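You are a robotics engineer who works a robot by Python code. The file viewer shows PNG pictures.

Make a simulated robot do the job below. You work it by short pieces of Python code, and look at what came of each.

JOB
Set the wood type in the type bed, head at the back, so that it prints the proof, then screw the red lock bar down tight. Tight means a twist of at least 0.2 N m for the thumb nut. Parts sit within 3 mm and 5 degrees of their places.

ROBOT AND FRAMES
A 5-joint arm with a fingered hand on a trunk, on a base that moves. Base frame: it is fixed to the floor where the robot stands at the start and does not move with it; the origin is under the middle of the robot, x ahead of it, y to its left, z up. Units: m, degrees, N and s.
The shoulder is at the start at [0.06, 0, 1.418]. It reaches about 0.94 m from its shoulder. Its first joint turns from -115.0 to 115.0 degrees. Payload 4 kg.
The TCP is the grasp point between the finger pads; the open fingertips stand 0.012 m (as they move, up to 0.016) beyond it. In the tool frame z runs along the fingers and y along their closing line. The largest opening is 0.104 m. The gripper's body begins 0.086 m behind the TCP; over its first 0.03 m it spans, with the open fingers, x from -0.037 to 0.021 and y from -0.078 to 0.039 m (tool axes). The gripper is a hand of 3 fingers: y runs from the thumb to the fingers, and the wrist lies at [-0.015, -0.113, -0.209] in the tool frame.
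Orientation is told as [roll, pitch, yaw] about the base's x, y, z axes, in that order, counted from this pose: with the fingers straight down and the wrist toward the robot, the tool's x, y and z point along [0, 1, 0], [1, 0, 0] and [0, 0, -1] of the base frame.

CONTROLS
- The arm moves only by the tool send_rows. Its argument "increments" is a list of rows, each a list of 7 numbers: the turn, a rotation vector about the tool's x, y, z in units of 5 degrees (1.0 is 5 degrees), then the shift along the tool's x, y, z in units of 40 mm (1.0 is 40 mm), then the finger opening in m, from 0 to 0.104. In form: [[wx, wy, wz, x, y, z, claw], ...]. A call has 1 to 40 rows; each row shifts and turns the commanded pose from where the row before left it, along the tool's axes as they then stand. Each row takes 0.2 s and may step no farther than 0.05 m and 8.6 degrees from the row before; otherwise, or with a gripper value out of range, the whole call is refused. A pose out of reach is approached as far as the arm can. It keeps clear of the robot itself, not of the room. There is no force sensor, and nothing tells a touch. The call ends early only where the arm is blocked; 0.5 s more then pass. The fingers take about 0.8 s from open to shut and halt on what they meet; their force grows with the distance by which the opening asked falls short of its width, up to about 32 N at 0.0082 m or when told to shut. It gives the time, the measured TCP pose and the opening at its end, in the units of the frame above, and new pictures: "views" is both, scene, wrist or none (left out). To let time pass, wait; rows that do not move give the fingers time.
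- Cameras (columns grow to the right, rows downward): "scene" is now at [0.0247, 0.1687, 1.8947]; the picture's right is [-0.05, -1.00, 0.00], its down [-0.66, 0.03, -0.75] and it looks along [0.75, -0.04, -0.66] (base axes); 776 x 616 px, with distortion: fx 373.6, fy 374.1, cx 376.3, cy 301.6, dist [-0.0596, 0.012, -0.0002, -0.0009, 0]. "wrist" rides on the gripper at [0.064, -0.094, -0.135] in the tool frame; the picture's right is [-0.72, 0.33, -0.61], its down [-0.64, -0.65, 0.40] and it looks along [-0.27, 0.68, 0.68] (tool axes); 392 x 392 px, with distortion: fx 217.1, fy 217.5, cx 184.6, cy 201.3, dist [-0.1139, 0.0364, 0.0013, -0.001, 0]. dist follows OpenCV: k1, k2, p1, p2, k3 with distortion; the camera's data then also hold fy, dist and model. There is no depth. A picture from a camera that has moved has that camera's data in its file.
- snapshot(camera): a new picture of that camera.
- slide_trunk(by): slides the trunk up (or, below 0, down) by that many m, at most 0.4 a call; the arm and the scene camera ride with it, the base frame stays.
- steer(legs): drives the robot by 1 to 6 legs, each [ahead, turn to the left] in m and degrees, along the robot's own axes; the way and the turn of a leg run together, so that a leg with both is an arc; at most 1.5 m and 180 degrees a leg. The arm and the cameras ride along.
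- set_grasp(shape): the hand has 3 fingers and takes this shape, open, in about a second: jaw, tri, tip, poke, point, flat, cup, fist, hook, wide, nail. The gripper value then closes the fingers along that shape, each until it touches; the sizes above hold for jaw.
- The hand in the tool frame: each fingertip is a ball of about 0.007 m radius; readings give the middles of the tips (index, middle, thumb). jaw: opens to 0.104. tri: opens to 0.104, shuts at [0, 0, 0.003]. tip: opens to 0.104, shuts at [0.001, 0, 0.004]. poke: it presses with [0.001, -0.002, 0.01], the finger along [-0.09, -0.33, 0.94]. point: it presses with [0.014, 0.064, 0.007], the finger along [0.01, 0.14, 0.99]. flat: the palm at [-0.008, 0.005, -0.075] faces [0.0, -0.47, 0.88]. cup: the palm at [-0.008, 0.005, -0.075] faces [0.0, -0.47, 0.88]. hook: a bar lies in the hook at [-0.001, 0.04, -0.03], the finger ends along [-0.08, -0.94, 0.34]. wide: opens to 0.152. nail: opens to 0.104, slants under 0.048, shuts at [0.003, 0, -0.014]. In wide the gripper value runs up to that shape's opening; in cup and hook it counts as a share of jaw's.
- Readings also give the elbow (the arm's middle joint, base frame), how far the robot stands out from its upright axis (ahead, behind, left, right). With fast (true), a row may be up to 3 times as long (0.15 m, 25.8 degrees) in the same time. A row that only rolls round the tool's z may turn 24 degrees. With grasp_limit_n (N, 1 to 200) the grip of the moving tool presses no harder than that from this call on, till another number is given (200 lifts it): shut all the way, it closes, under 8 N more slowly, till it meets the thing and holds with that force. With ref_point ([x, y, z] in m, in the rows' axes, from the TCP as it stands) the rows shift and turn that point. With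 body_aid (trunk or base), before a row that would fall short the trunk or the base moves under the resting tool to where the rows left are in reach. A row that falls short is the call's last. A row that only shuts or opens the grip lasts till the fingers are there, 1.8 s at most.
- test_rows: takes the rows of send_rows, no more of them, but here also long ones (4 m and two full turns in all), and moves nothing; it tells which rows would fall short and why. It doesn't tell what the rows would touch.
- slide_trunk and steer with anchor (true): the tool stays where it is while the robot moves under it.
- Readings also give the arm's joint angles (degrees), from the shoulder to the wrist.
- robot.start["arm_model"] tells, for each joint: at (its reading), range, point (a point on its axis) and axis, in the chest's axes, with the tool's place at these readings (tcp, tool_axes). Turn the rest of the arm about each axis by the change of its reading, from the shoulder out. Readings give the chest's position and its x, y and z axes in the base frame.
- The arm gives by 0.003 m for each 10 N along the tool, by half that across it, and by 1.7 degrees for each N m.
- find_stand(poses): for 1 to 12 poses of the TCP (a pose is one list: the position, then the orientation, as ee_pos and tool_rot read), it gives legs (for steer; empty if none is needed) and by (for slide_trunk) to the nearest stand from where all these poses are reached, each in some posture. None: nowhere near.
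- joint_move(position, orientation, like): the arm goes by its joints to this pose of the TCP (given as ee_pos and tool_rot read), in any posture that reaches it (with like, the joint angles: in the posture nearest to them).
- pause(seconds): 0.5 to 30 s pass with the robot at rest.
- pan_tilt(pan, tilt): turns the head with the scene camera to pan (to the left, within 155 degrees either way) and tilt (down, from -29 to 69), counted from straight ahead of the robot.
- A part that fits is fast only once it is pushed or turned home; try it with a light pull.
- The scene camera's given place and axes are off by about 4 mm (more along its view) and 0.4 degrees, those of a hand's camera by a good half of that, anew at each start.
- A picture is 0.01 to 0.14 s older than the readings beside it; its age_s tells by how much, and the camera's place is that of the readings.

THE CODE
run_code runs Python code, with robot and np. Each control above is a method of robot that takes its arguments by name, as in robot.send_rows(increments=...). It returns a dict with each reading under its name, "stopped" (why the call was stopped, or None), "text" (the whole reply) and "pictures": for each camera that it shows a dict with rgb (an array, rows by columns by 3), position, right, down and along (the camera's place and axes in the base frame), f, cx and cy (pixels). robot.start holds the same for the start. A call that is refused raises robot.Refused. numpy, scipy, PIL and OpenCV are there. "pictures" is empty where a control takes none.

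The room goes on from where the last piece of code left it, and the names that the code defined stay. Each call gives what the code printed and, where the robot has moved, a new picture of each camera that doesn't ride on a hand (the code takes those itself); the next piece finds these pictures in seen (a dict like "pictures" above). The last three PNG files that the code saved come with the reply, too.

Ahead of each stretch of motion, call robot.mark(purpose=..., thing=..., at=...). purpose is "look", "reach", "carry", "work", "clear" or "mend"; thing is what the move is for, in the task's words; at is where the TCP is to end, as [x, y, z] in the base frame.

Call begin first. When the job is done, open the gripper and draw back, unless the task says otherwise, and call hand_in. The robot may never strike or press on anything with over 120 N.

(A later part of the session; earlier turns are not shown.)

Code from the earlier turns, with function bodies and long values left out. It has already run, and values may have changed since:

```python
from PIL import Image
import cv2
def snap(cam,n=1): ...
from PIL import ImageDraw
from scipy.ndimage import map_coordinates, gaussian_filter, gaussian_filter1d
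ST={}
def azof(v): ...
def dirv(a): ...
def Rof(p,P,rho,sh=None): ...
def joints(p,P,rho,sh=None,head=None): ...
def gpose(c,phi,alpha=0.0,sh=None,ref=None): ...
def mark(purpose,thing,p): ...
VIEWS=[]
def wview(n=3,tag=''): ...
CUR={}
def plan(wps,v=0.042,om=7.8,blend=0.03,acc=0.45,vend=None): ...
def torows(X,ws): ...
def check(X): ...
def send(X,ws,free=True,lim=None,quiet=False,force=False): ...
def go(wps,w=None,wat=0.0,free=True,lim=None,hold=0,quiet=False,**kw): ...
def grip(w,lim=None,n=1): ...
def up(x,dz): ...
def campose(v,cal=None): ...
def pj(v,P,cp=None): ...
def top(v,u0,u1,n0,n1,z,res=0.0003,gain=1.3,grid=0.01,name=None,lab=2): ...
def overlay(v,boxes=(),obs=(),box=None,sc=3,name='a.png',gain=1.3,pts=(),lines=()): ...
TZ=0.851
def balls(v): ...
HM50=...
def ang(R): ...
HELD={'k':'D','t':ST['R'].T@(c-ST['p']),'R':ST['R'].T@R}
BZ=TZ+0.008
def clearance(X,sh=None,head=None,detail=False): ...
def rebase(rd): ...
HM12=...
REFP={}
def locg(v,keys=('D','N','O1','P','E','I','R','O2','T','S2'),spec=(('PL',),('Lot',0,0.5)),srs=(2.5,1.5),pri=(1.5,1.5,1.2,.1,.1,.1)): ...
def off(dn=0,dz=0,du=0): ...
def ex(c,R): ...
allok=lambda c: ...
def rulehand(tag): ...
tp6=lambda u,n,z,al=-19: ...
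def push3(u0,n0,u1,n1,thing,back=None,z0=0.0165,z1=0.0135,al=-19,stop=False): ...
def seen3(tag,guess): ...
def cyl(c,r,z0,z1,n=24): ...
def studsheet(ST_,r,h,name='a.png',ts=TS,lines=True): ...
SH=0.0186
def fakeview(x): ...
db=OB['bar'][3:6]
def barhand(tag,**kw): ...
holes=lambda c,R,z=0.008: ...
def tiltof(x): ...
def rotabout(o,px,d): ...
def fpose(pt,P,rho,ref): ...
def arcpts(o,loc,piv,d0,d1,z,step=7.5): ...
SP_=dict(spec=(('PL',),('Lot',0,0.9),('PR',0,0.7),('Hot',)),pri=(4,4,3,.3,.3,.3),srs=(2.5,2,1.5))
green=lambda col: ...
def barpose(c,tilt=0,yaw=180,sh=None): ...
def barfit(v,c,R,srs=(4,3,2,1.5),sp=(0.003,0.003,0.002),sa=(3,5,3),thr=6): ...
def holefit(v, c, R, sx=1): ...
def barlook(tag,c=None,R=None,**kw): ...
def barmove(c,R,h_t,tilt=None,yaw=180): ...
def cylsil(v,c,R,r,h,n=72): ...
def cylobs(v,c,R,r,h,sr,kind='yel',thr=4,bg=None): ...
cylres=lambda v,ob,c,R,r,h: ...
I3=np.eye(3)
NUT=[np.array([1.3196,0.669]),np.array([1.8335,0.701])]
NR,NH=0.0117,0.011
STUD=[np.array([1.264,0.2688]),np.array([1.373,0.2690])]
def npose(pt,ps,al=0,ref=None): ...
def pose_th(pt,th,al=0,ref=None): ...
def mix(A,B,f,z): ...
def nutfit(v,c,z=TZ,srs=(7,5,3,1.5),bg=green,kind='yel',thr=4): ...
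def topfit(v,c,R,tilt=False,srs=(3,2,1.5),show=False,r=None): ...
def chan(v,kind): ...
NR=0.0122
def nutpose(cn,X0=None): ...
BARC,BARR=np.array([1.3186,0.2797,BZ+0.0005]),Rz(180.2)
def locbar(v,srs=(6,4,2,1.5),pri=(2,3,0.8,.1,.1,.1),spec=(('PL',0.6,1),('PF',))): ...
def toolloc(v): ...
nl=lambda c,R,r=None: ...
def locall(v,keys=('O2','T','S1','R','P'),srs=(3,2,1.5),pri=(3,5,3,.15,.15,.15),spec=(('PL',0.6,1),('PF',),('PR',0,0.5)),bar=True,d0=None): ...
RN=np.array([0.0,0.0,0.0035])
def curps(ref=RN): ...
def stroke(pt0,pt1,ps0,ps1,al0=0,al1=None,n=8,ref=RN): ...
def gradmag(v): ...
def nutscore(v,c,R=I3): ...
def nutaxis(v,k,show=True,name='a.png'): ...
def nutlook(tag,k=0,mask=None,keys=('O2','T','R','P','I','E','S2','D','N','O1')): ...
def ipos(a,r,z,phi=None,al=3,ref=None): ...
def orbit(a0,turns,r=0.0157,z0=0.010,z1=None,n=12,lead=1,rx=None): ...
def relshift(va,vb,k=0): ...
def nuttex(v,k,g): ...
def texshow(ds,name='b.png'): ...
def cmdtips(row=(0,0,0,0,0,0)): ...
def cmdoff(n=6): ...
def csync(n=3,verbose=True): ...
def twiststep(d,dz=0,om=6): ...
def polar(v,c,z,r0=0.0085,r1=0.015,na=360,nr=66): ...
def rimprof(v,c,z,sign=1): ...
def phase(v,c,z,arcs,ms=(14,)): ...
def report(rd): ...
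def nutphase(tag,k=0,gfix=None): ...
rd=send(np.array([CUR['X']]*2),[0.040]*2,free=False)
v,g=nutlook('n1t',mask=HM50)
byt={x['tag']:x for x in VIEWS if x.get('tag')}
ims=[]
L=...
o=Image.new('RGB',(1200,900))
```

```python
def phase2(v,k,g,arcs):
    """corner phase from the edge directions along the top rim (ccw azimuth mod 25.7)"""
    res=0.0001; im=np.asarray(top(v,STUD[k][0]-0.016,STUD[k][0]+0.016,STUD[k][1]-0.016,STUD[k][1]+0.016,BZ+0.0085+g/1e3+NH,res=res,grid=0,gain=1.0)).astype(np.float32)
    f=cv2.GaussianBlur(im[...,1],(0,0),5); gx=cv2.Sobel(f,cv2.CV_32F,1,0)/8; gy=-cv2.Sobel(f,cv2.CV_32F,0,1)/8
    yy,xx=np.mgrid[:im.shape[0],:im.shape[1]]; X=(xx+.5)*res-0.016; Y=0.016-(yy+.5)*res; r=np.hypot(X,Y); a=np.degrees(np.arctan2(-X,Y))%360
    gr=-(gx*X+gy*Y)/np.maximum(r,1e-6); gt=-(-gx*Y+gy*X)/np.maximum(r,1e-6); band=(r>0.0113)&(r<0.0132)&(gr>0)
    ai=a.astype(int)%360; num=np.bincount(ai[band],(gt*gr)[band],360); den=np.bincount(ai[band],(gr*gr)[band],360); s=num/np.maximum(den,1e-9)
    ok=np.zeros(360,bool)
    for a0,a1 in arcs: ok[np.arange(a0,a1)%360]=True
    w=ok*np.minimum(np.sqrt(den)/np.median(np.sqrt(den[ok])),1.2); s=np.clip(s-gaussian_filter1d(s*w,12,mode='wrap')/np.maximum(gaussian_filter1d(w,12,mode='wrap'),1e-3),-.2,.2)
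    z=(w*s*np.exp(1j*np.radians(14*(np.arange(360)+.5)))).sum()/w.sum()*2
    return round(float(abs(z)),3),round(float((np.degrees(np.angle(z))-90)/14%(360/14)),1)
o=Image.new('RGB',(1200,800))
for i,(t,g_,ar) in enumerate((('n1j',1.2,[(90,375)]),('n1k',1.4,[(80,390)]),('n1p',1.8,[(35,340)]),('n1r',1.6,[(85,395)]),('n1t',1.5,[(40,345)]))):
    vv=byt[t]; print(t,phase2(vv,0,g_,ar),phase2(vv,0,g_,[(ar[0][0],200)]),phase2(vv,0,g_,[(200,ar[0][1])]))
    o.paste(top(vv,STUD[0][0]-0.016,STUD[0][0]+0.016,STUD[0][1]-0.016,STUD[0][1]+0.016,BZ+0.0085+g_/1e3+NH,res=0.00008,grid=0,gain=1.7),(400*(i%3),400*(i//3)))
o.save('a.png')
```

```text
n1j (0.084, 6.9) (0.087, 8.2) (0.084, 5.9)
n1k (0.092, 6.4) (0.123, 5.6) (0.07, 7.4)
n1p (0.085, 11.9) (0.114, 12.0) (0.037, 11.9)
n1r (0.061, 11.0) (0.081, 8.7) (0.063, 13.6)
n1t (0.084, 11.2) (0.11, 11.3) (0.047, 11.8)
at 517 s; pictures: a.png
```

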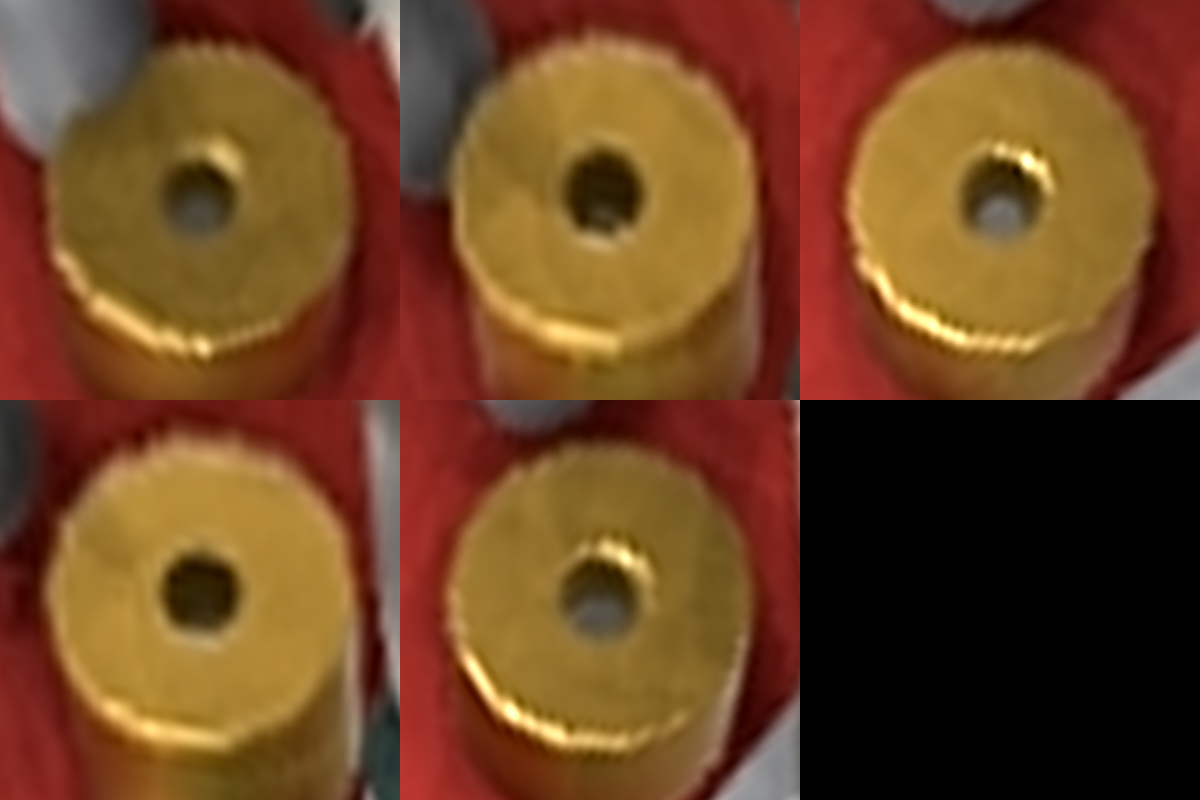

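```python
o=Image.new('RGB',(1200,900))
for i,(t,ar) in enumerate((('n1a',[(95,190),(340,375)]),('n1b',[(95,190),(340,375)]),('n1c',[(75,180),(310,360)]),('n1d',[(35,135),(240,320)]),('n1e',[(60,355)]),('n1f',[(80,355)]),('n1g',[(80,355)]),('n1q0',[(0,250)]),('n1q3',[(80,355)]),('n1h',[(40,330)]))):
    vv=byt[t]; g_=nutaxis(vv,0,show=False); print('    ',phase2(vv,0,g_,ar))
    im=top(vv,STUD[0][0]-0.015,STUD[0][0]+0.015,STUD[0][1]-0.015,STUD[0][1]+0.015,BZ+0.0085+g_/1e3+NH,res=0.0001,grid=0,gain=1.7); ImageDraw.Draw(im).text((2,2),t,fill='white'); o.paste(im,(300*(i%4),300*(i//4)))
o.save('a.png')
```

```text
n1a gap 9.4 aside 0.4 score 25.3
     (0.068, 24.4)
n1b gap 6.8 aside -0.4 score 25.7
     (0.119, 23.4)
n1c gap 5.0 aside 0.4 score 23.4
     (0.148, 20.8)
n1d gap 6.4 aside 0.4 score 25.0
     (0.093, 12.3)
n1e gap 4.8 aside 0.1 score 32.0
     (0.101, 9.6)
n1f gap 4.4 aside 0.1 score 31.9
     (0.072, 2.7)
n1g gap 3.5 aside -0.1 score 27.2
     (0.114, 21.2)
n1q0 gap 3.2 aside -0.0 score 28.2
     (0.069, 23.6)
n1q3 gap 3.0 aside 0.1 score 29.5
     (0.085, 22.5)
n1h gap 2.7 aside -0.1 score 25.5
     (0.068, 15.5)
at 517 s; pictures: a.png
```

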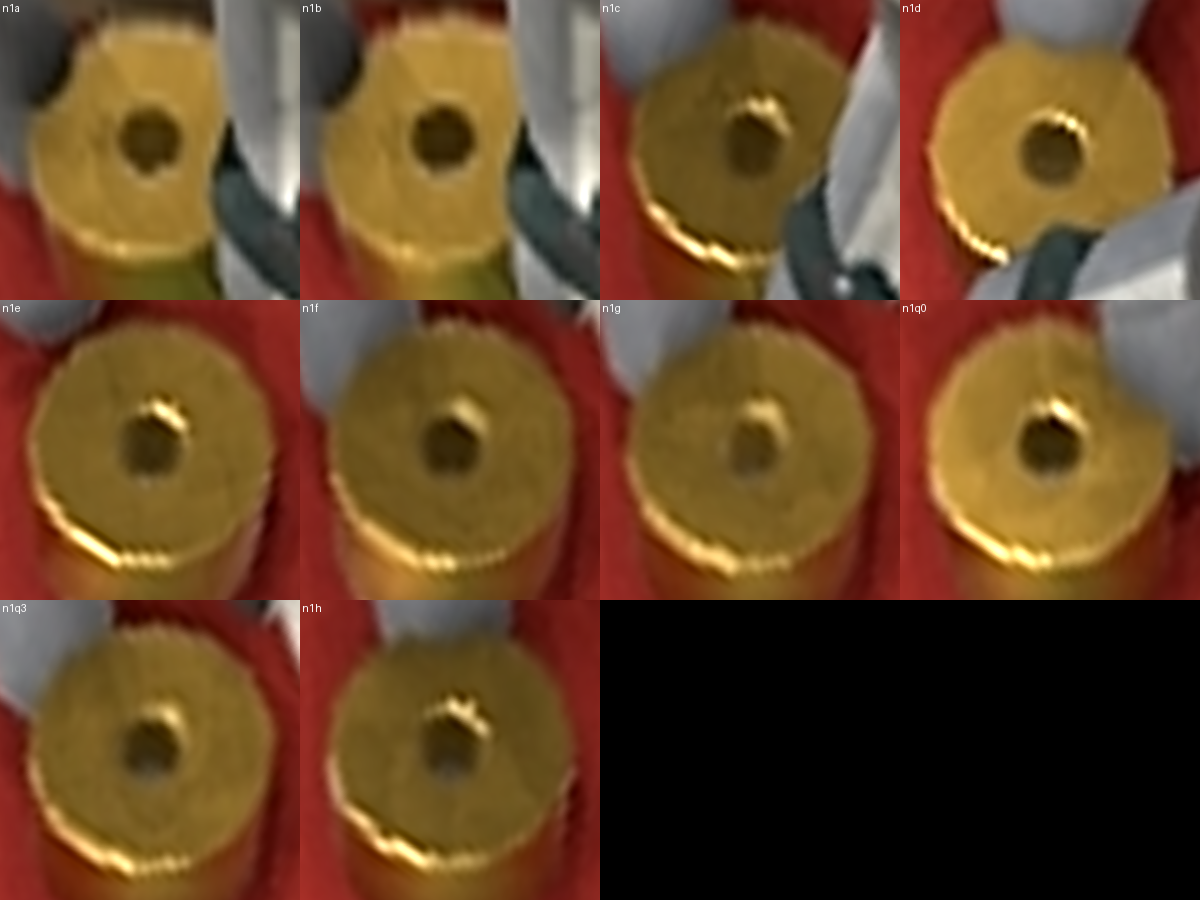

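```python
pt,ps,al=curps(); print(pt,ps,al,ST['rd']['time_s'])
mark('work','thumb nut',CUR['X'])
P1=pt+[0.0012,0.0003,0.002]
X1=npose(P1,ps+4,0,RN)[0]
rd=send(np.array([X1,X1]),[0.040,0.0],free=False,lim=10); rd=grip(0.0); report(rd)
pt,ps,al=curps(); rd=go(stroke(pt,pt+[0.0005,0,0],ps,ps-16,al,n=4),om=6,blend=0.0005,free=False); report(rd)
mark('clear','thumb nut',CUR['X'])
rd=send(np.array([CUR['X']]*2),[0.040]*2,free=False); report(rd)
v,g=nutlook('n1u',mask=HM50); print(phase2(v,0,g,[(30,335)]),phase2(v,0,g,[(30,200)]),phase2(v,0,g,[(200,335)]))
```

```text
[1.2626 0.2634 0.8766] -28.15330799686737 -2.059340069593344 516.6
t 518.5 rows 2 err mm [ 1.3  0.1 -0.5] deg [-0.1 -0.  -0.2] w 0.0219  
grip t 519.2 w 0.0218 tips [0.001, 0.0181, 0.0042] [0.0002, -0.0158, 0.0019] dp [ 1.3  0.  -0.5]
   tips [[1.0, 18.1, 4.2], [0.2, -15.8, 1.9]] dJ [-0.3  0.1 -0.   0.1  0.1]
t 520.9 rows 6 err mm [-1.9  0.8 -1.2] deg [0.  0.3 0.4] w 0.0222  
   tips [[1.0, 18.1, 4.2], [0.2, -15.8, 1.9]] dJ [-0.9  0.  -0.1  0.   0.2]
t 522.1 rows 2 err mm [-0.  -1.1  0.4] deg [-0.1 -0.   0.1] w 0.0388  
   tips [[-0.3, 27.4, 3.6], [0.3, -27.9, 3.0]] dJ [-0.5  0.2 -0.   0.   0. ]
view shift [ 0.65  4.91 -0.94 -0.03 -0.03  0.04] 76
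view shift [ 0.54  5.18 -0.9  -0.1  -0.03 -0.04] sd [0.39 0.23 0.45 0.08 0.1  0.05] 76 [('P', 65), ('I', 53), ('E', 139), ('S2', 161), ('D', 184), ('N', 178), ('O1', 157), ('PL', 44), ('PF', 31)]
n1u gap 1.7 aside 0.3 score 32.7
tips [array([ 3.3, 26.1,  8.1]), array([ -1.3, -29. ,   9.1])] [[-0.0003, 0.0274, 0.0036], [0.0003, -0.0279, 0.003]]
(0.109, 11.5) (0.112, 11.8) (0.105, 11.2)
at 522 s; pictures: scene, a.png
```

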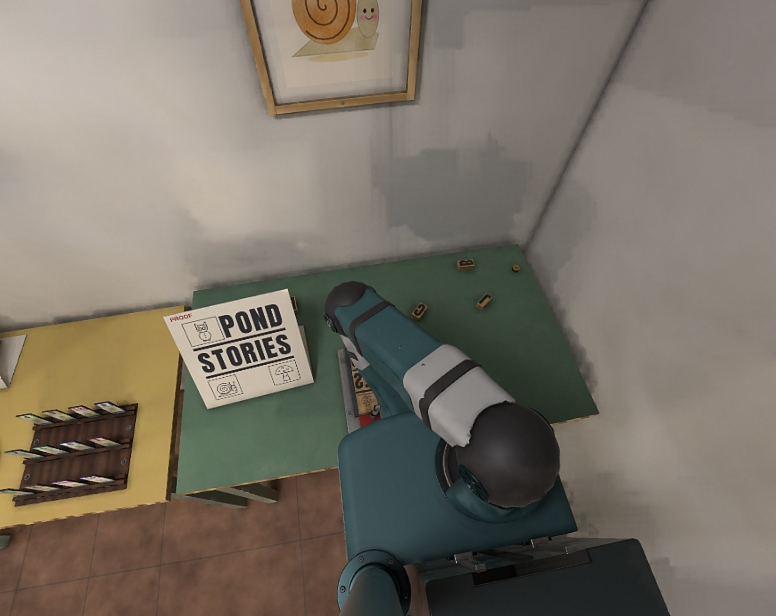

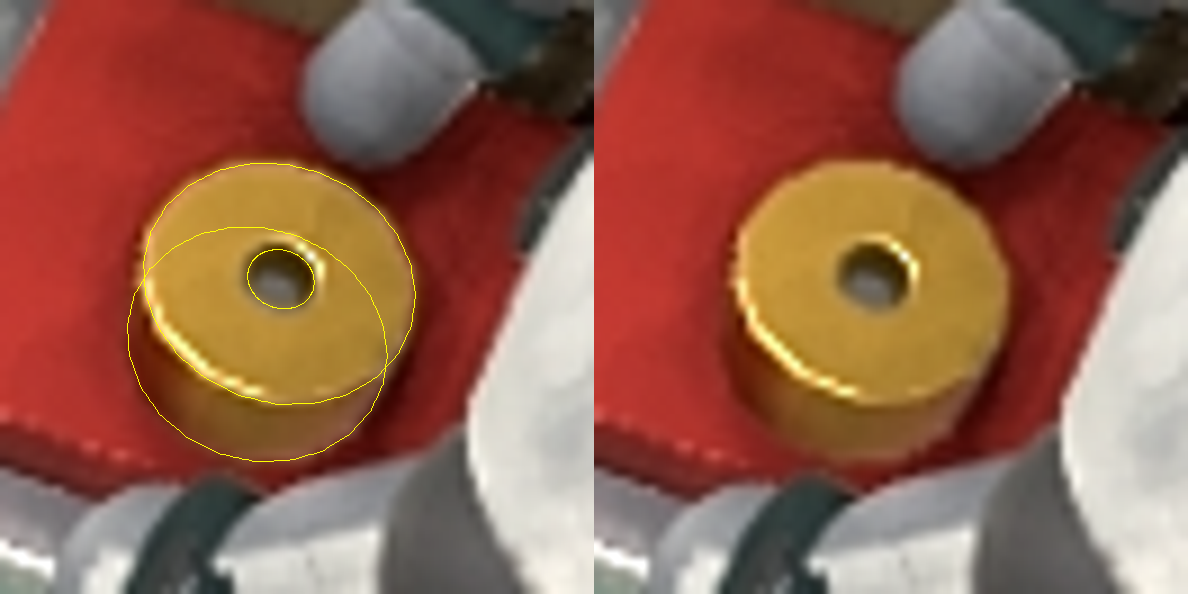

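```python
csync(2)
sh2=ST['sh']+0.07*dirv(ST['head'])
def npose(pt,ps,al=0,ref=None,sh=None):
    sh=ST['sh'] if sh is None else sh
    az=azof(np.r_[pt[:2],0]-sh); return gpose(pt,az+ps,al,sh=sh,ref=ref)
for ps in (25,19,10,0):
    X_,th=npose(np.r_[NUT[1],TZ+0.007],ps,sh=sh2); j,L=joints(X_[:3],X_[3],X_[4],sh2); print(ps,round(th,1),j.round(1),round(L,4),clearance(X_,sh2))
    X_,th=npose(np.r_[NUT[1],TZ+0.06],ps,sh=sh2); print('    ',joints(X_[:3],X_[3],X_[4],sh2)[1].round(4))
X0=CUR['X'].copy(); Xm=np.array([1.50,0.40,0.95,-2,-5.])
wps=[up(X0,0.035),Xm]; Xs,_=plan(wps,blend=0.02); print(len(Xs),clearance(Xs[2:]),check(Xs)[1].any())
for x in Xs[:6]:
    R_=Rof(x[:3],x[3],x[4]); print([((x[:3]+R_@ST['tips'][i]-[*STUD[0],BZ])*1e3).round(0) for i in (0,2)])
```

```text
n 24 res 1.0 mm cmd-meas [-0.3  0.7 -0.7] [0.07 0.01 0.07] cmd-mine [-0.3 -0.4 -0.3] [-0.03 -0.03  0.2 ]
25 -20.0 [ 36.3 100.7  40.6  -2.8 -31.2] 0.6768 {'table': 0.003, 'wall': 0.054, 'card': 0.502, 'rwall': 0.088}
     0.6507
19 -14.9 [ 36.7 101.5  37.9   1.1 -23.9] 0.6808 {'table': 0.004, 'wall': 0.055, 'card': 0.503, 'rwall': 0.083}
     0.6551
10 -8.0 [ 37.3 102.5  35.    4.7 -13.2] 0.6844 {'table': 0.005, 'wall': 0.059, 'card': 0.504, 'rwall': 0.074}
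     0.6591
0 -0.9 [ 38.  102.7  34.4   5.8  -1.5] 0.6851 {'table': 0.005, 'wall': 0.066, 'card': 0.506, 'rwall': 0.062}
     0.6599
10 {'table': 0.063, 'wall': 0.361, 'card': 0.212, 'rwall': 0.405} False
[array([ 2., 22., 25.]), array([ -2., -33.,  26.])]
[array([ 7., 25., 49.]), array([  2., -31.,  50.])]
[array([42., 43., 58.]), array([ 32., -11.,  57.])]
[array([78., 63., 63.]), array([65.,  9., 61.])]
[array([113.,  82.,  68.]), array([97., 29., 66.])]
[array([148., 102.,  73.]), array([131.,  49.,  71.])]
at 522 s; pictures: scene
```

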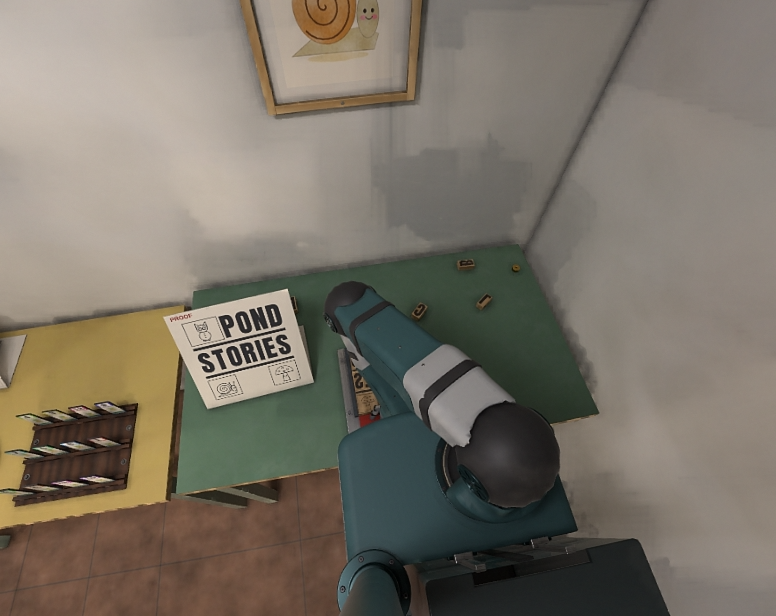

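```python
Xm=np.array([1.64,0.48,0.945,-2,-14.])
mark('reach','thumb nut',(*NUT[1],TZ+0.01))
rd=go([up(X0,0.04),Xm],blend=0.02)
S=snap('scene',2); S10=S; locg(S,**SP_)
top(S,1.19,1.45,0.26,0.53,BZ+0.0228,res=0.0003,grid=0,gain=1.5,name='a.png')
rd=robot.steer(legs=[[0.072,0]]); rebase(rd); print(rd['text']); print(ST['sh'],ST['head'],ST['p'])
csync(2)
```

```text
t 525.4 rows 14 err mm [-0.3 -1.3  0.2] deg [ 0.1  0.  -0.1] w 0.0385  
view shift [ 1.26  3.64 -6.66 -0.27 -0.03 -0.14]
time_s: 526.5
ee_pos: [1.6609, -0.4892, 0.9464]
tool_rot: [-8.6, -1.2, 33.8]
width: 0.0385
shape: tip
fingertips: [[-0.0003, 0.0274, 0.0036], [-0.0094, -0.0041, -0.047], [0.0003, -0.0279, 0.003]]
joint angles: [30.4, 68.3, 0.0, 114.6, 0.0, -41.9, -13.9]
elbow: [1.537, -0.5474, 1.51]
trunk travel left (down, up): [-0.931, 0.059]
robot x, y, heading: [1.2002, -0.7223, 53.0]
stands out: [0.516, 0.286, 0.326, 0.326]
chest position: [1.1968, -0.7248, 1.4187]
chest axes: [[0.5998, 0.8002, 0.0019], [-0.8002, 0.5998, 0.0], [-0.0012, -0.0015, 1.0]]
head pan, tilt: [-8.1, 58.0]
[1.3982 0.1511 1.4188] -2.0663579900410127 [1.6418 0.55   0.9464]
n 24 res 0.8 mm cmd-meas [ 1.   2.  -0.6] [-0.12 -0.01  0.  ] cmd-mine [ 1.   2.  -0.6] [-0.12 -0.01  0.  ]
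at 526 s; pictures: scene, a.png
```

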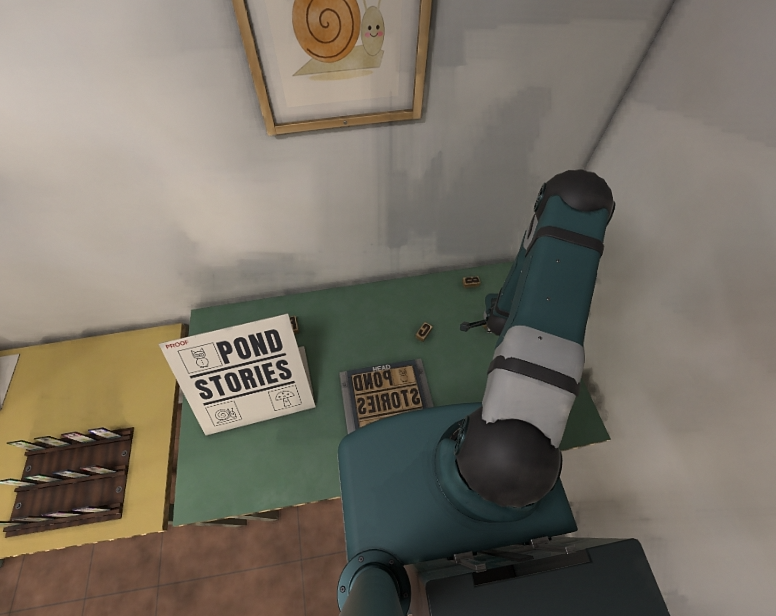

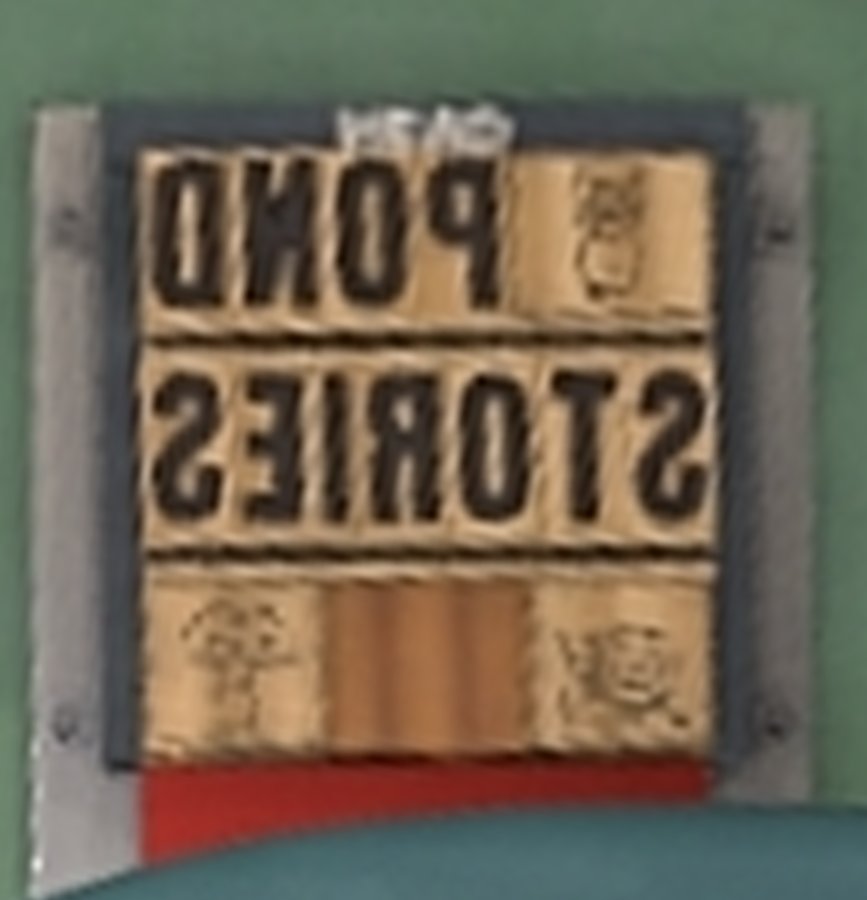

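```python
v=wview(2,'n2far'); print(pj(v,np.r_[NUT[1],TZ+0.005]))
Xp,ps=pose_th((*NUT[1],TZ+0.032),-15); print(Xp,ps,joints(Xp[:3],Xp[3],Xp[4]))
X0=CUR['X'].copy(); wps=[mix(X0,Xp,0.85,0.925),Xp]
Xs,_=plan(wps,blend=0.04); print(len(Xs),clearance(Xs),check(Xs)[1].any(),robot.test_rows(increments=torows(Xs,[0.04]*len(Xs)))['text'][:60])
rd=go(wps,blend=0.04,free=False)
v=wview(3,'pren2')
x,ob=nutfit(v,NUT[1],srs=(9,7,5,3,1.5)); c_,R_,p_,ob=topfit(v,np.r_[x,TZ],I3); print(c_,p_.round(2),ST['tips'][[0,2]])
overlay(v,obs=[ob],lines=cyl(c_,NR,TZ,TZ+NH)+balls(v),box=(90,150,270,330),sc=5,gain=1.5)
```

```text
[[221.6466 207.0252]]
[  1.8336   0.7031   0.8876  -2.5171 -23.9976] 19.09392258035847 (array([ 36.1561,  95.4725,  46.3127,  -1.3522, -23.9976]), np.float64(0.6675327291494707))
9 {'table': 0.029, 'wall': 0.055, 'card': 0.405, 'rwall': 0.083} False every row is in reach
fingertips at the last pose, as now be
t 528.8 rows 9 err mm [-0.3  0.4  0.6] deg [-0.1  0.   0.3] w 0.0385  
nut [1.834  0.7017] 79 res 0.60
[1.8339 0.7017 0.8524] [-0.08 -0.02 -0.    0.   -0.   12.32] [[-0.0003  0.0274  0.0036]
 [ 0.0003 -0.0279  0.003 ]]
at 529 s; pictures: scene, a.png
```

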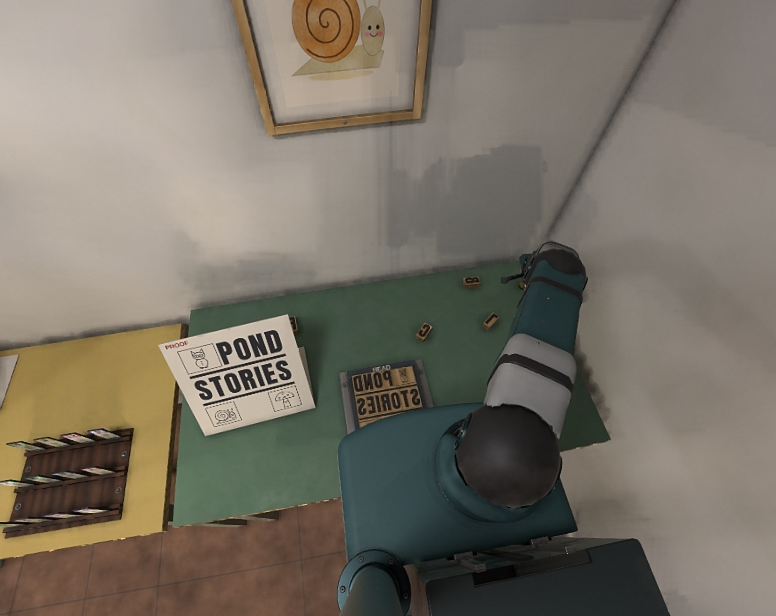

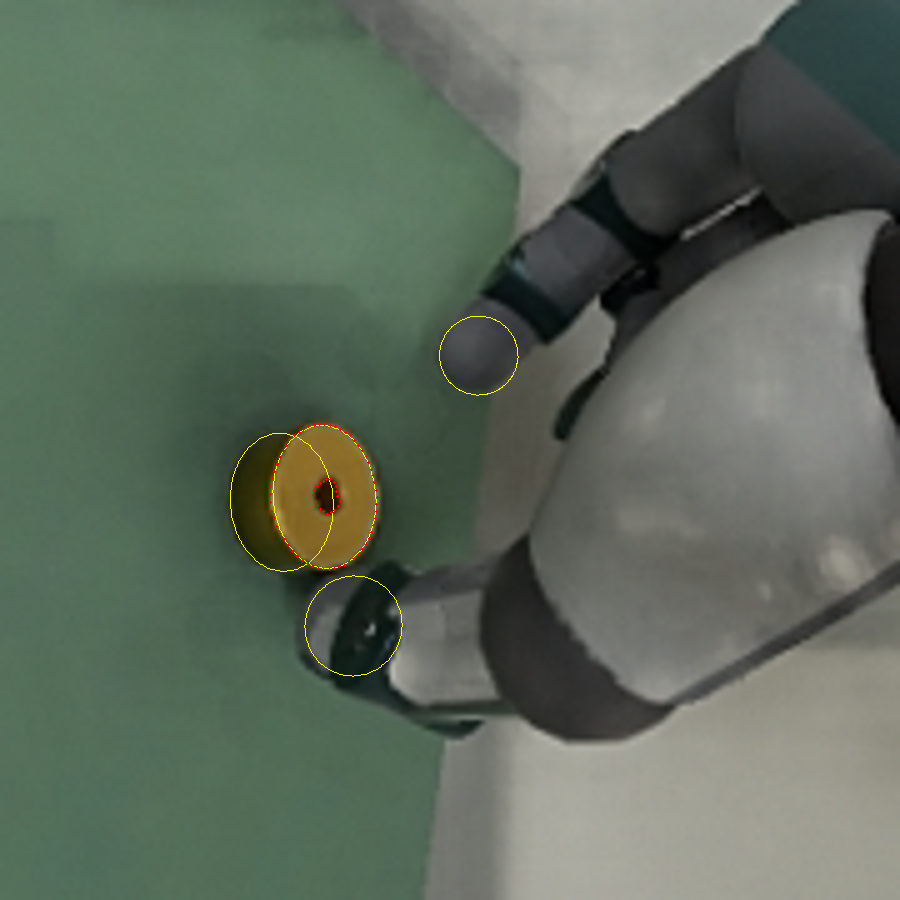

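```python
NUT[1]=c_[:2].copy(); xh=ST['R'][:,0].copy(); xh[2]=0; xh/=np.linalg.norm(xh)
Xg,ps=pose_th(np.r_[NUT[1],TZ+0.0072]-0.0008*xh,-15,ref=np.array([0.0003,-0.0005,0.0036]))
rd=go([Xg],v=0.014,free=False)
v=wview(2,'atn2'); c_,R_,p_,ob=topfit(v,c_,I3); it=v['tR'].T@(c_+[0,0,.007]-v['tp']); print('in tool',(it*1e3).round(1),ST['tips'][[0,2]],p_.round(2))
for i in (0,2): print((ST['p']+ST['R']@ST['tips'][i]-c_).round(4))
overlay(v,obs=[ob],lines=cyl(c_,p_[5]/1e3,TZ,TZ+NH)+balls(v),box=(140,200,210,290),sc=10,gain=1.5)
```

```text
t 530.0 rows 4 err mm [ 0.2 -0.9 -0.2] deg [-0.1 -0.1  0.3] w 0.0385  
in tool [1.1 0.1 3.4] [[-0.0003  0.0274  0.0036]
 [ 0.0003 -0.0279  0.003 ]] [ 0.37 -0.32  0.    0.   -0.   12.26]
[0.0103 0.0253 0.0071]
[-0.0086 -0.0267  0.0076]
at 530 s; pictures: scene, a.png
```

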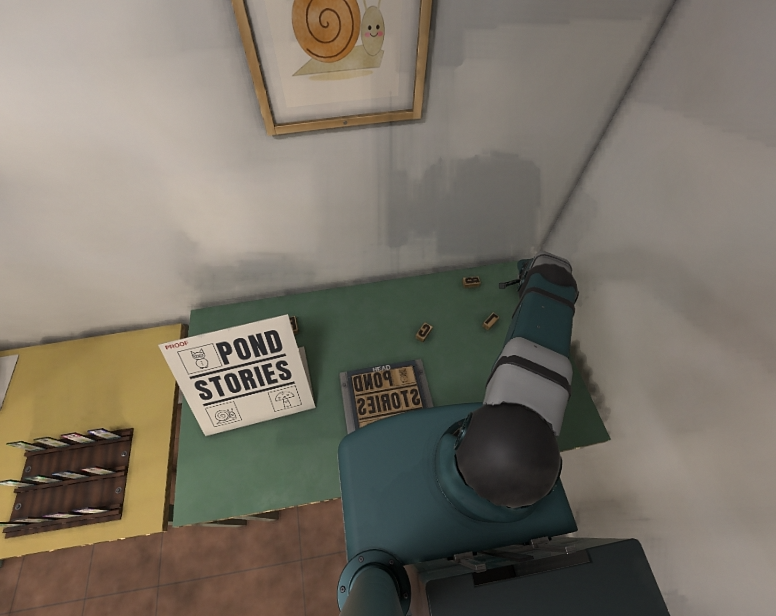

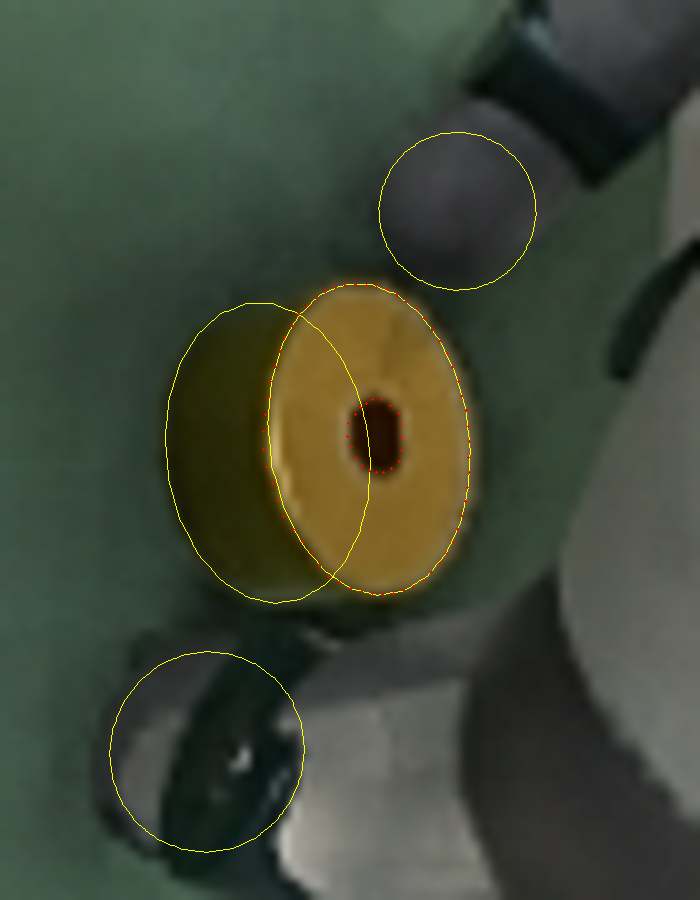

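```python
grip(0.0,lim=5)
if ST['w']>0.022: grip(0.0)
v=wview(2,'n2held'); c_,R_,p_,ob=topfit(v,c_,I3); it=v['tR'].T@(c_+[0,0,.007]-v['tp']); print('in tool',(it*1e3).round(1),ST['tips'][[0,2]])
HELD.update(k='nut',t=ST['R'].T@(c_-ST['p']),R=ST['R'].T@I3)
assert abs(it[0]-ST['tips'][[0,2],0].mean())<0.0022 and ST['w']<0.022
Xh=nutpose(np.array([1.3725,0.2643,BZ+0.0248])); X0=CUR['X'].copy(); print(Xh,joints(Xh[:3],Xh[3],Xh[4]))
wps=[up(X0,0.028),mix(X0,Xh,0.1,0.917),mix(X0,Xh,0.93,0.915),Xh]
kw=dict(blend=[0.012,0.04,0.025],v=[0.02,0.042,0.042,0.025],om=7.8)
Xs,_=plan(wps,**kw); print(len(Xs),clearance(Xs),check(Xs)[1].any())
tr=robot.test_rows(increments=torows(Xs,[0.0]*len(Xs)))['text']; print(tr[:200]); assert tr.startswith('every row')
mark('carry','thumb nut',Xh)
rd=go(wps,free=False,**kw)
v=wview(3,'n2hov'); v['mask']=HM12
c=ST['p']+ST['R']@HELD['t']; R=ST['R']@HELD['R']; print(c,ang(R),ST['tips'][[0,2]])
overlay(v,lines=nl(c,R)+sum([cyl(s,0.003,BZ+0.008,BZ+SH) for s in STUD],[]),sc=2.7,gain=1.4)
```

```text
grip t 530.7 w 0.0187 tips [0.0003, 0.0181, 0.0049] [-0.0005, -0.0194, 0.0026] dp [ 0.3 -0.8  0.1]
in tool [ 1.3 -0.4  3.6] [[ 0.0003  0.0181  0.0049]
 [-0.0005 -0.0194  0.0026]]
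[  1.3726   0.2648   0.8967  -2.4552 -24.2   ] (array([ -15.0913,  109.1718,  138.6627, -107.3397,  -24.2   ]), np.float64(0.31522430448846994))
21 {'table': 0.013, 'wall': 0.056, 'card': 0.242, 'rwall': 0.082} False
every row is in reach
fingertips at the last pose, as now bent (base frame): [[1.279, -0.553, 0.892], [1.273, -0.575, 0.944], [1.277, -0.59, 0.894]]
t 535.7 rows 21 err mm [ 1.8 -1.  -2.2] deg [ 0.1 -0.1  0.3] w 0.0203  
[1.3743 0.2633 0.8837] [51.6001 -0.033  -0.0944] [[ 0.0003  0.0166  0.0038]
 [ 0.0009 -0.018   0.0033]]
at 536 s; pictures: scene, a.png
```

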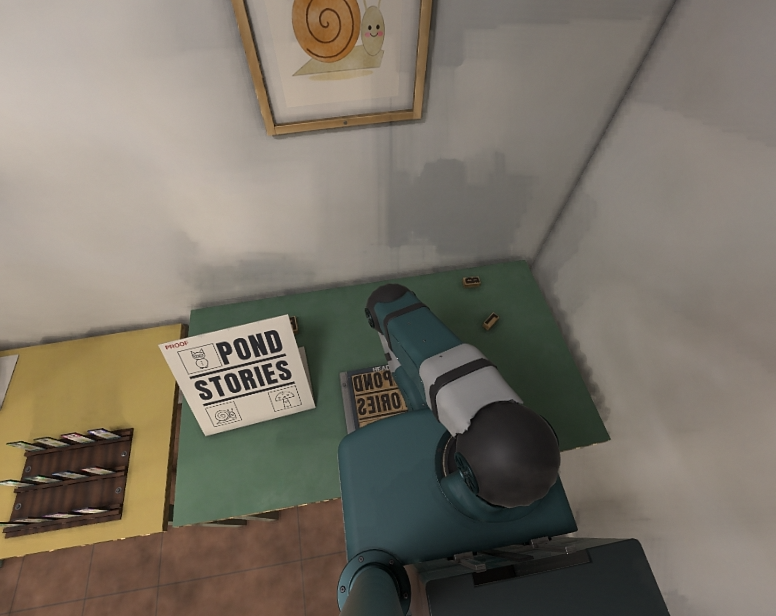

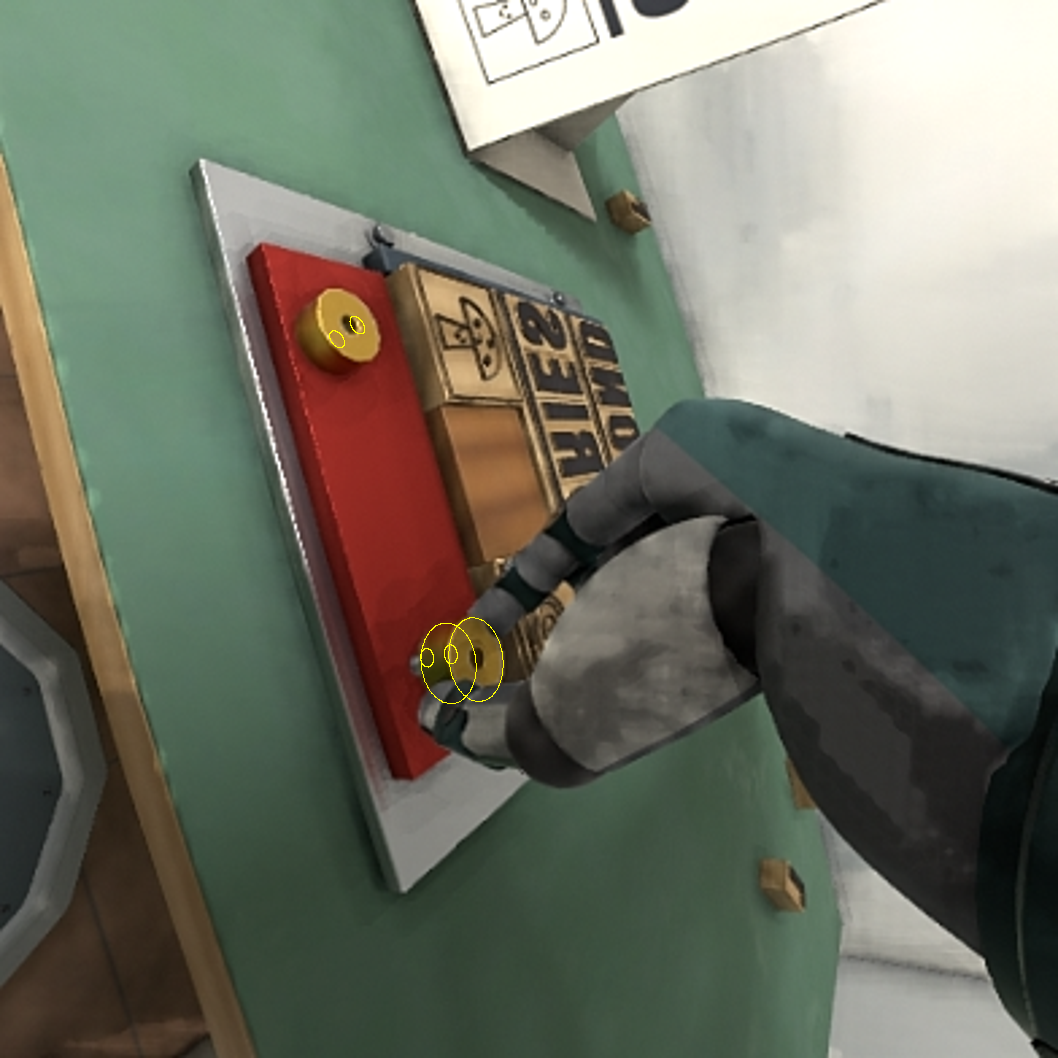

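```python
SPEC2=(('PL',0.3,1),('PF',),('PR',0.8,1))
def loc2(v,keys=('R','I','E','S2','D','N','O1','O2','T','P')):
    locbar(v,spec=SPEC2); ks=[]
    for q in keys:
        x,y=pj(v,REFP[q][0]+[0,0,0.022])[0]
        if 5<x<387 and 5<y<387 and not v['mask'][int(y),int(x)]: ks.append(q)
    return locall(v,keys=ks,d0=v['d'],srs=(2,1.5),pri=(3,4,1.5,.15,.15,.15),spec=SPEC2)
obs=loc2(v); pt,Rt=toolloc(v)
c_,R_,p_,ob2=topfit(v,pt+Rt@HELD['t'],Rt@HELD['R']); print('nut-stud',((c_-np.r_[STUD[1],BZ+SH])*1e3).round(1),p_.round(2))
nutaxis(v,0,name='c.png')
overlay(v,[(BARC,BARR,db)],obs,lines=sum([cyl(s,0.003,BZ+0.0085,BZ+SH) for s in STUD],[]),box=(60,50,250,340),sc=3.6,gain=1.3)
A=overlay(v,obs=[ob2],lines=nl(c_,R_)+cyl(STUD[1],0.003,BZ+0.0085,BZ+SH),box=(135,215,200,280),sc=9,gain=1.8,name=None); B=overlay(v,box=(135,215,200,280),sc=9,gain=1.8,name=None)
o=Image.new('RGB',(A.width*2,A.height)); o.paste(A,(0,0)); o.paste(B,(A.width,0)); o.save('b.png')
```

```text
view shift [-0.71  4.53  1.41  0.05 -0.    0.11] 142
view shift [-0.8   4.5   1.64  0.05 -0.06  0.22] sd [0.5  0.21 0.31 0.07 0.1  0.07] 141 [('R', 153), ('I', 106), ('E', 138), ('S2', 160), ('D', 178), ('N', 172), ('PL', 52), ('PF', 60), ('PR', 25)]
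nut-stud [-0.2 -1.3  5.8] [-0.29 -0.38  0.    0.   -0.   11.97]
n2hov gap 1.2 aside 0.1 score 31.8
at 536 s; pictures: c.png, a.png, b.png
```

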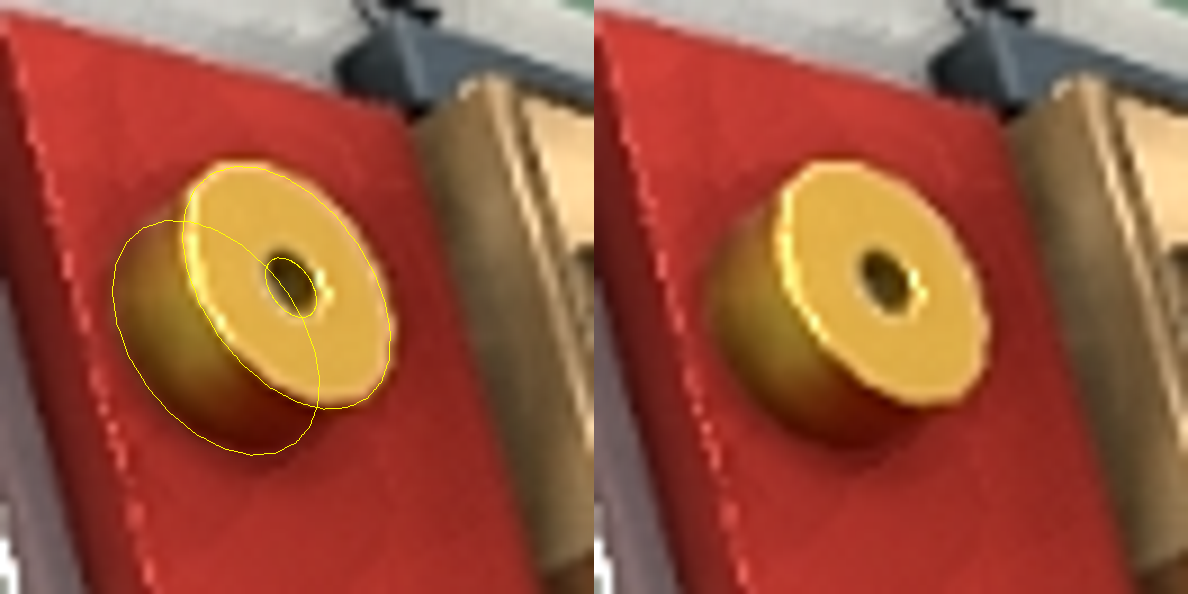

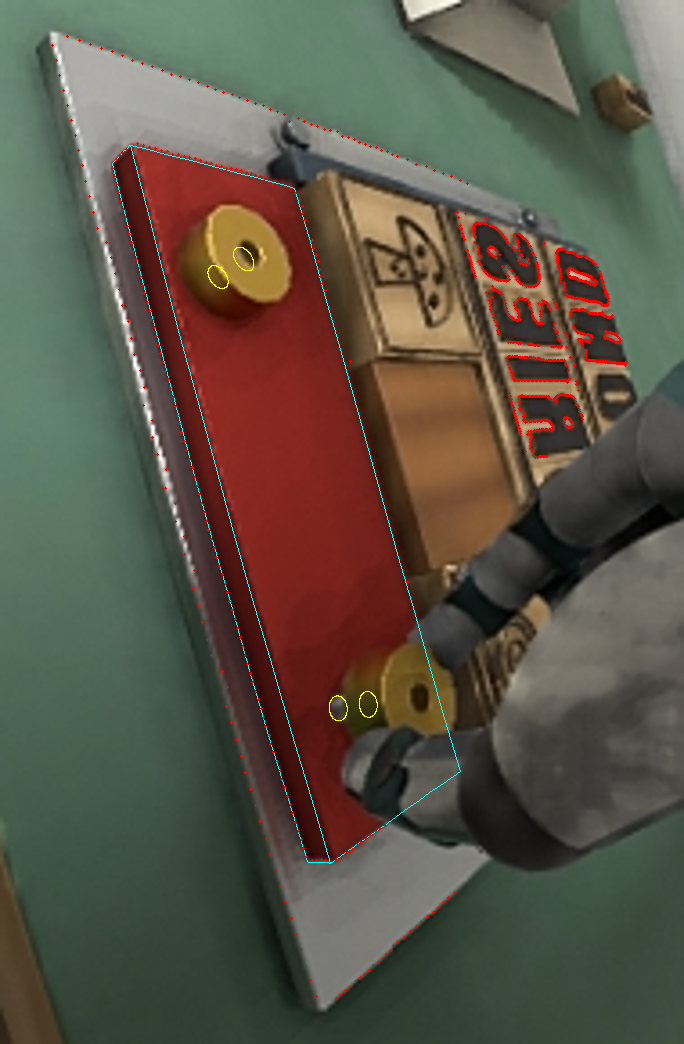

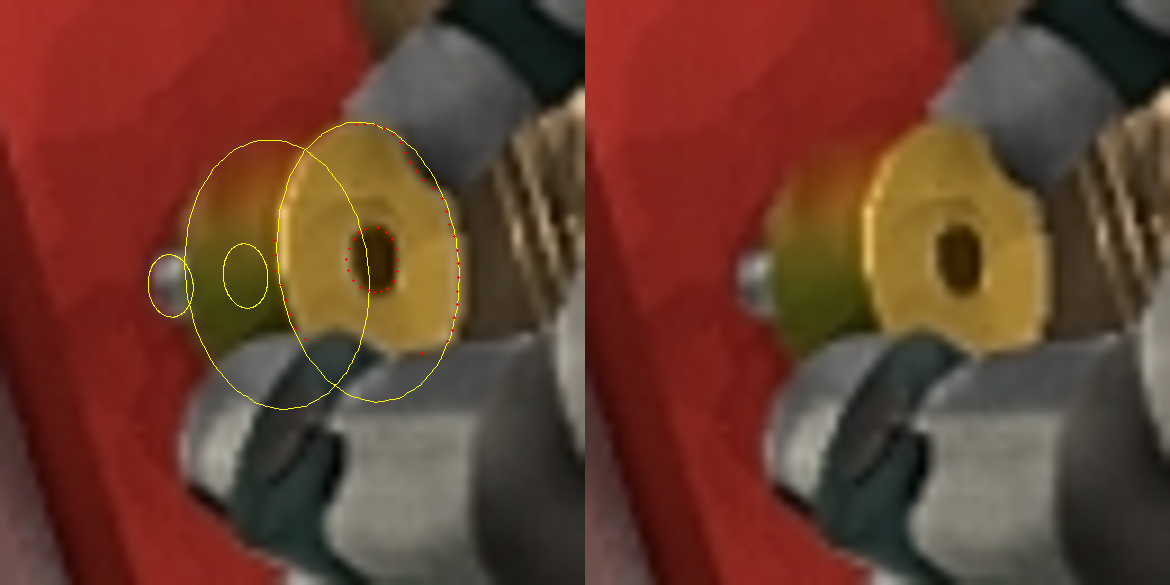

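```python
HELD['t']=Rt.T@(c_-pt)
X1=off(0.0008,-0.003,0.0002)
Xs=np.array([X1,up(X1,-0.0022),up(X1,-0.0042),up(X1,-0.006)])
rd=send(Xs,[0.0]*4,free=False)
def nutlook(tag,k=1,mask=None):
    v=wview(1,tag); v['mask']=HM12 if mask is None else mask; loc2(v); pt,Rt=toolloc(v); g=nutaxis(v,k)
    print('tips',[((pt+Rt@v['tips'][i]-np.r_[STUD[k],BZ+0.0085])*1e3).round(1) for i in (0,2)],v['tips'][[0,2]].tolist())
    return v,g
v,g=nutlook('n2a'); pt,Rt=toolloc(v)
c_,R_,p_,ob2=topfit(v,pt+Rt@HELD['t'],Rt@HELD['R']); print('nut-stud',((c_-np.r_[STUD[1],BZ+SH])*1e3).round(1),p_.round(2))
```

```text
t 536.9 rows 4 err mm [-0.1 -1.7 -0.7] deg [0.2 0.1 0.1] w 0.0205  
view shift [ 1.08  5.64 -0.04 -0.02 -0.03  0.08] 148
view shift [ 1.07  5.71  0.07 -0.02 -0.07  0.2 ] sd [0.49 0.2  0.29 0.07 0.1  0.07] 145 [('R', 137), ('I', 108), ('E', 138), ('S2', 158), ('D', 158), ('N', 167), ('PL', 52), ('PF', 60), ('PR', 26)]
n2a gap 6.7 aside 0.1 score 25.6
tips [array([-7.8, 15.1, 13.8]), array([ 11. , -13.7,  14.9])] [[0.0003, 0.0166, 0.0038], [-0.0005, -0.0178, 0.0028]]
nut-stud [ 0.2  0.4 -3.4] [ 0.09  0.52  0.    0.   -0.   11.82]
at 537 s; pictures: scene, a.png
```

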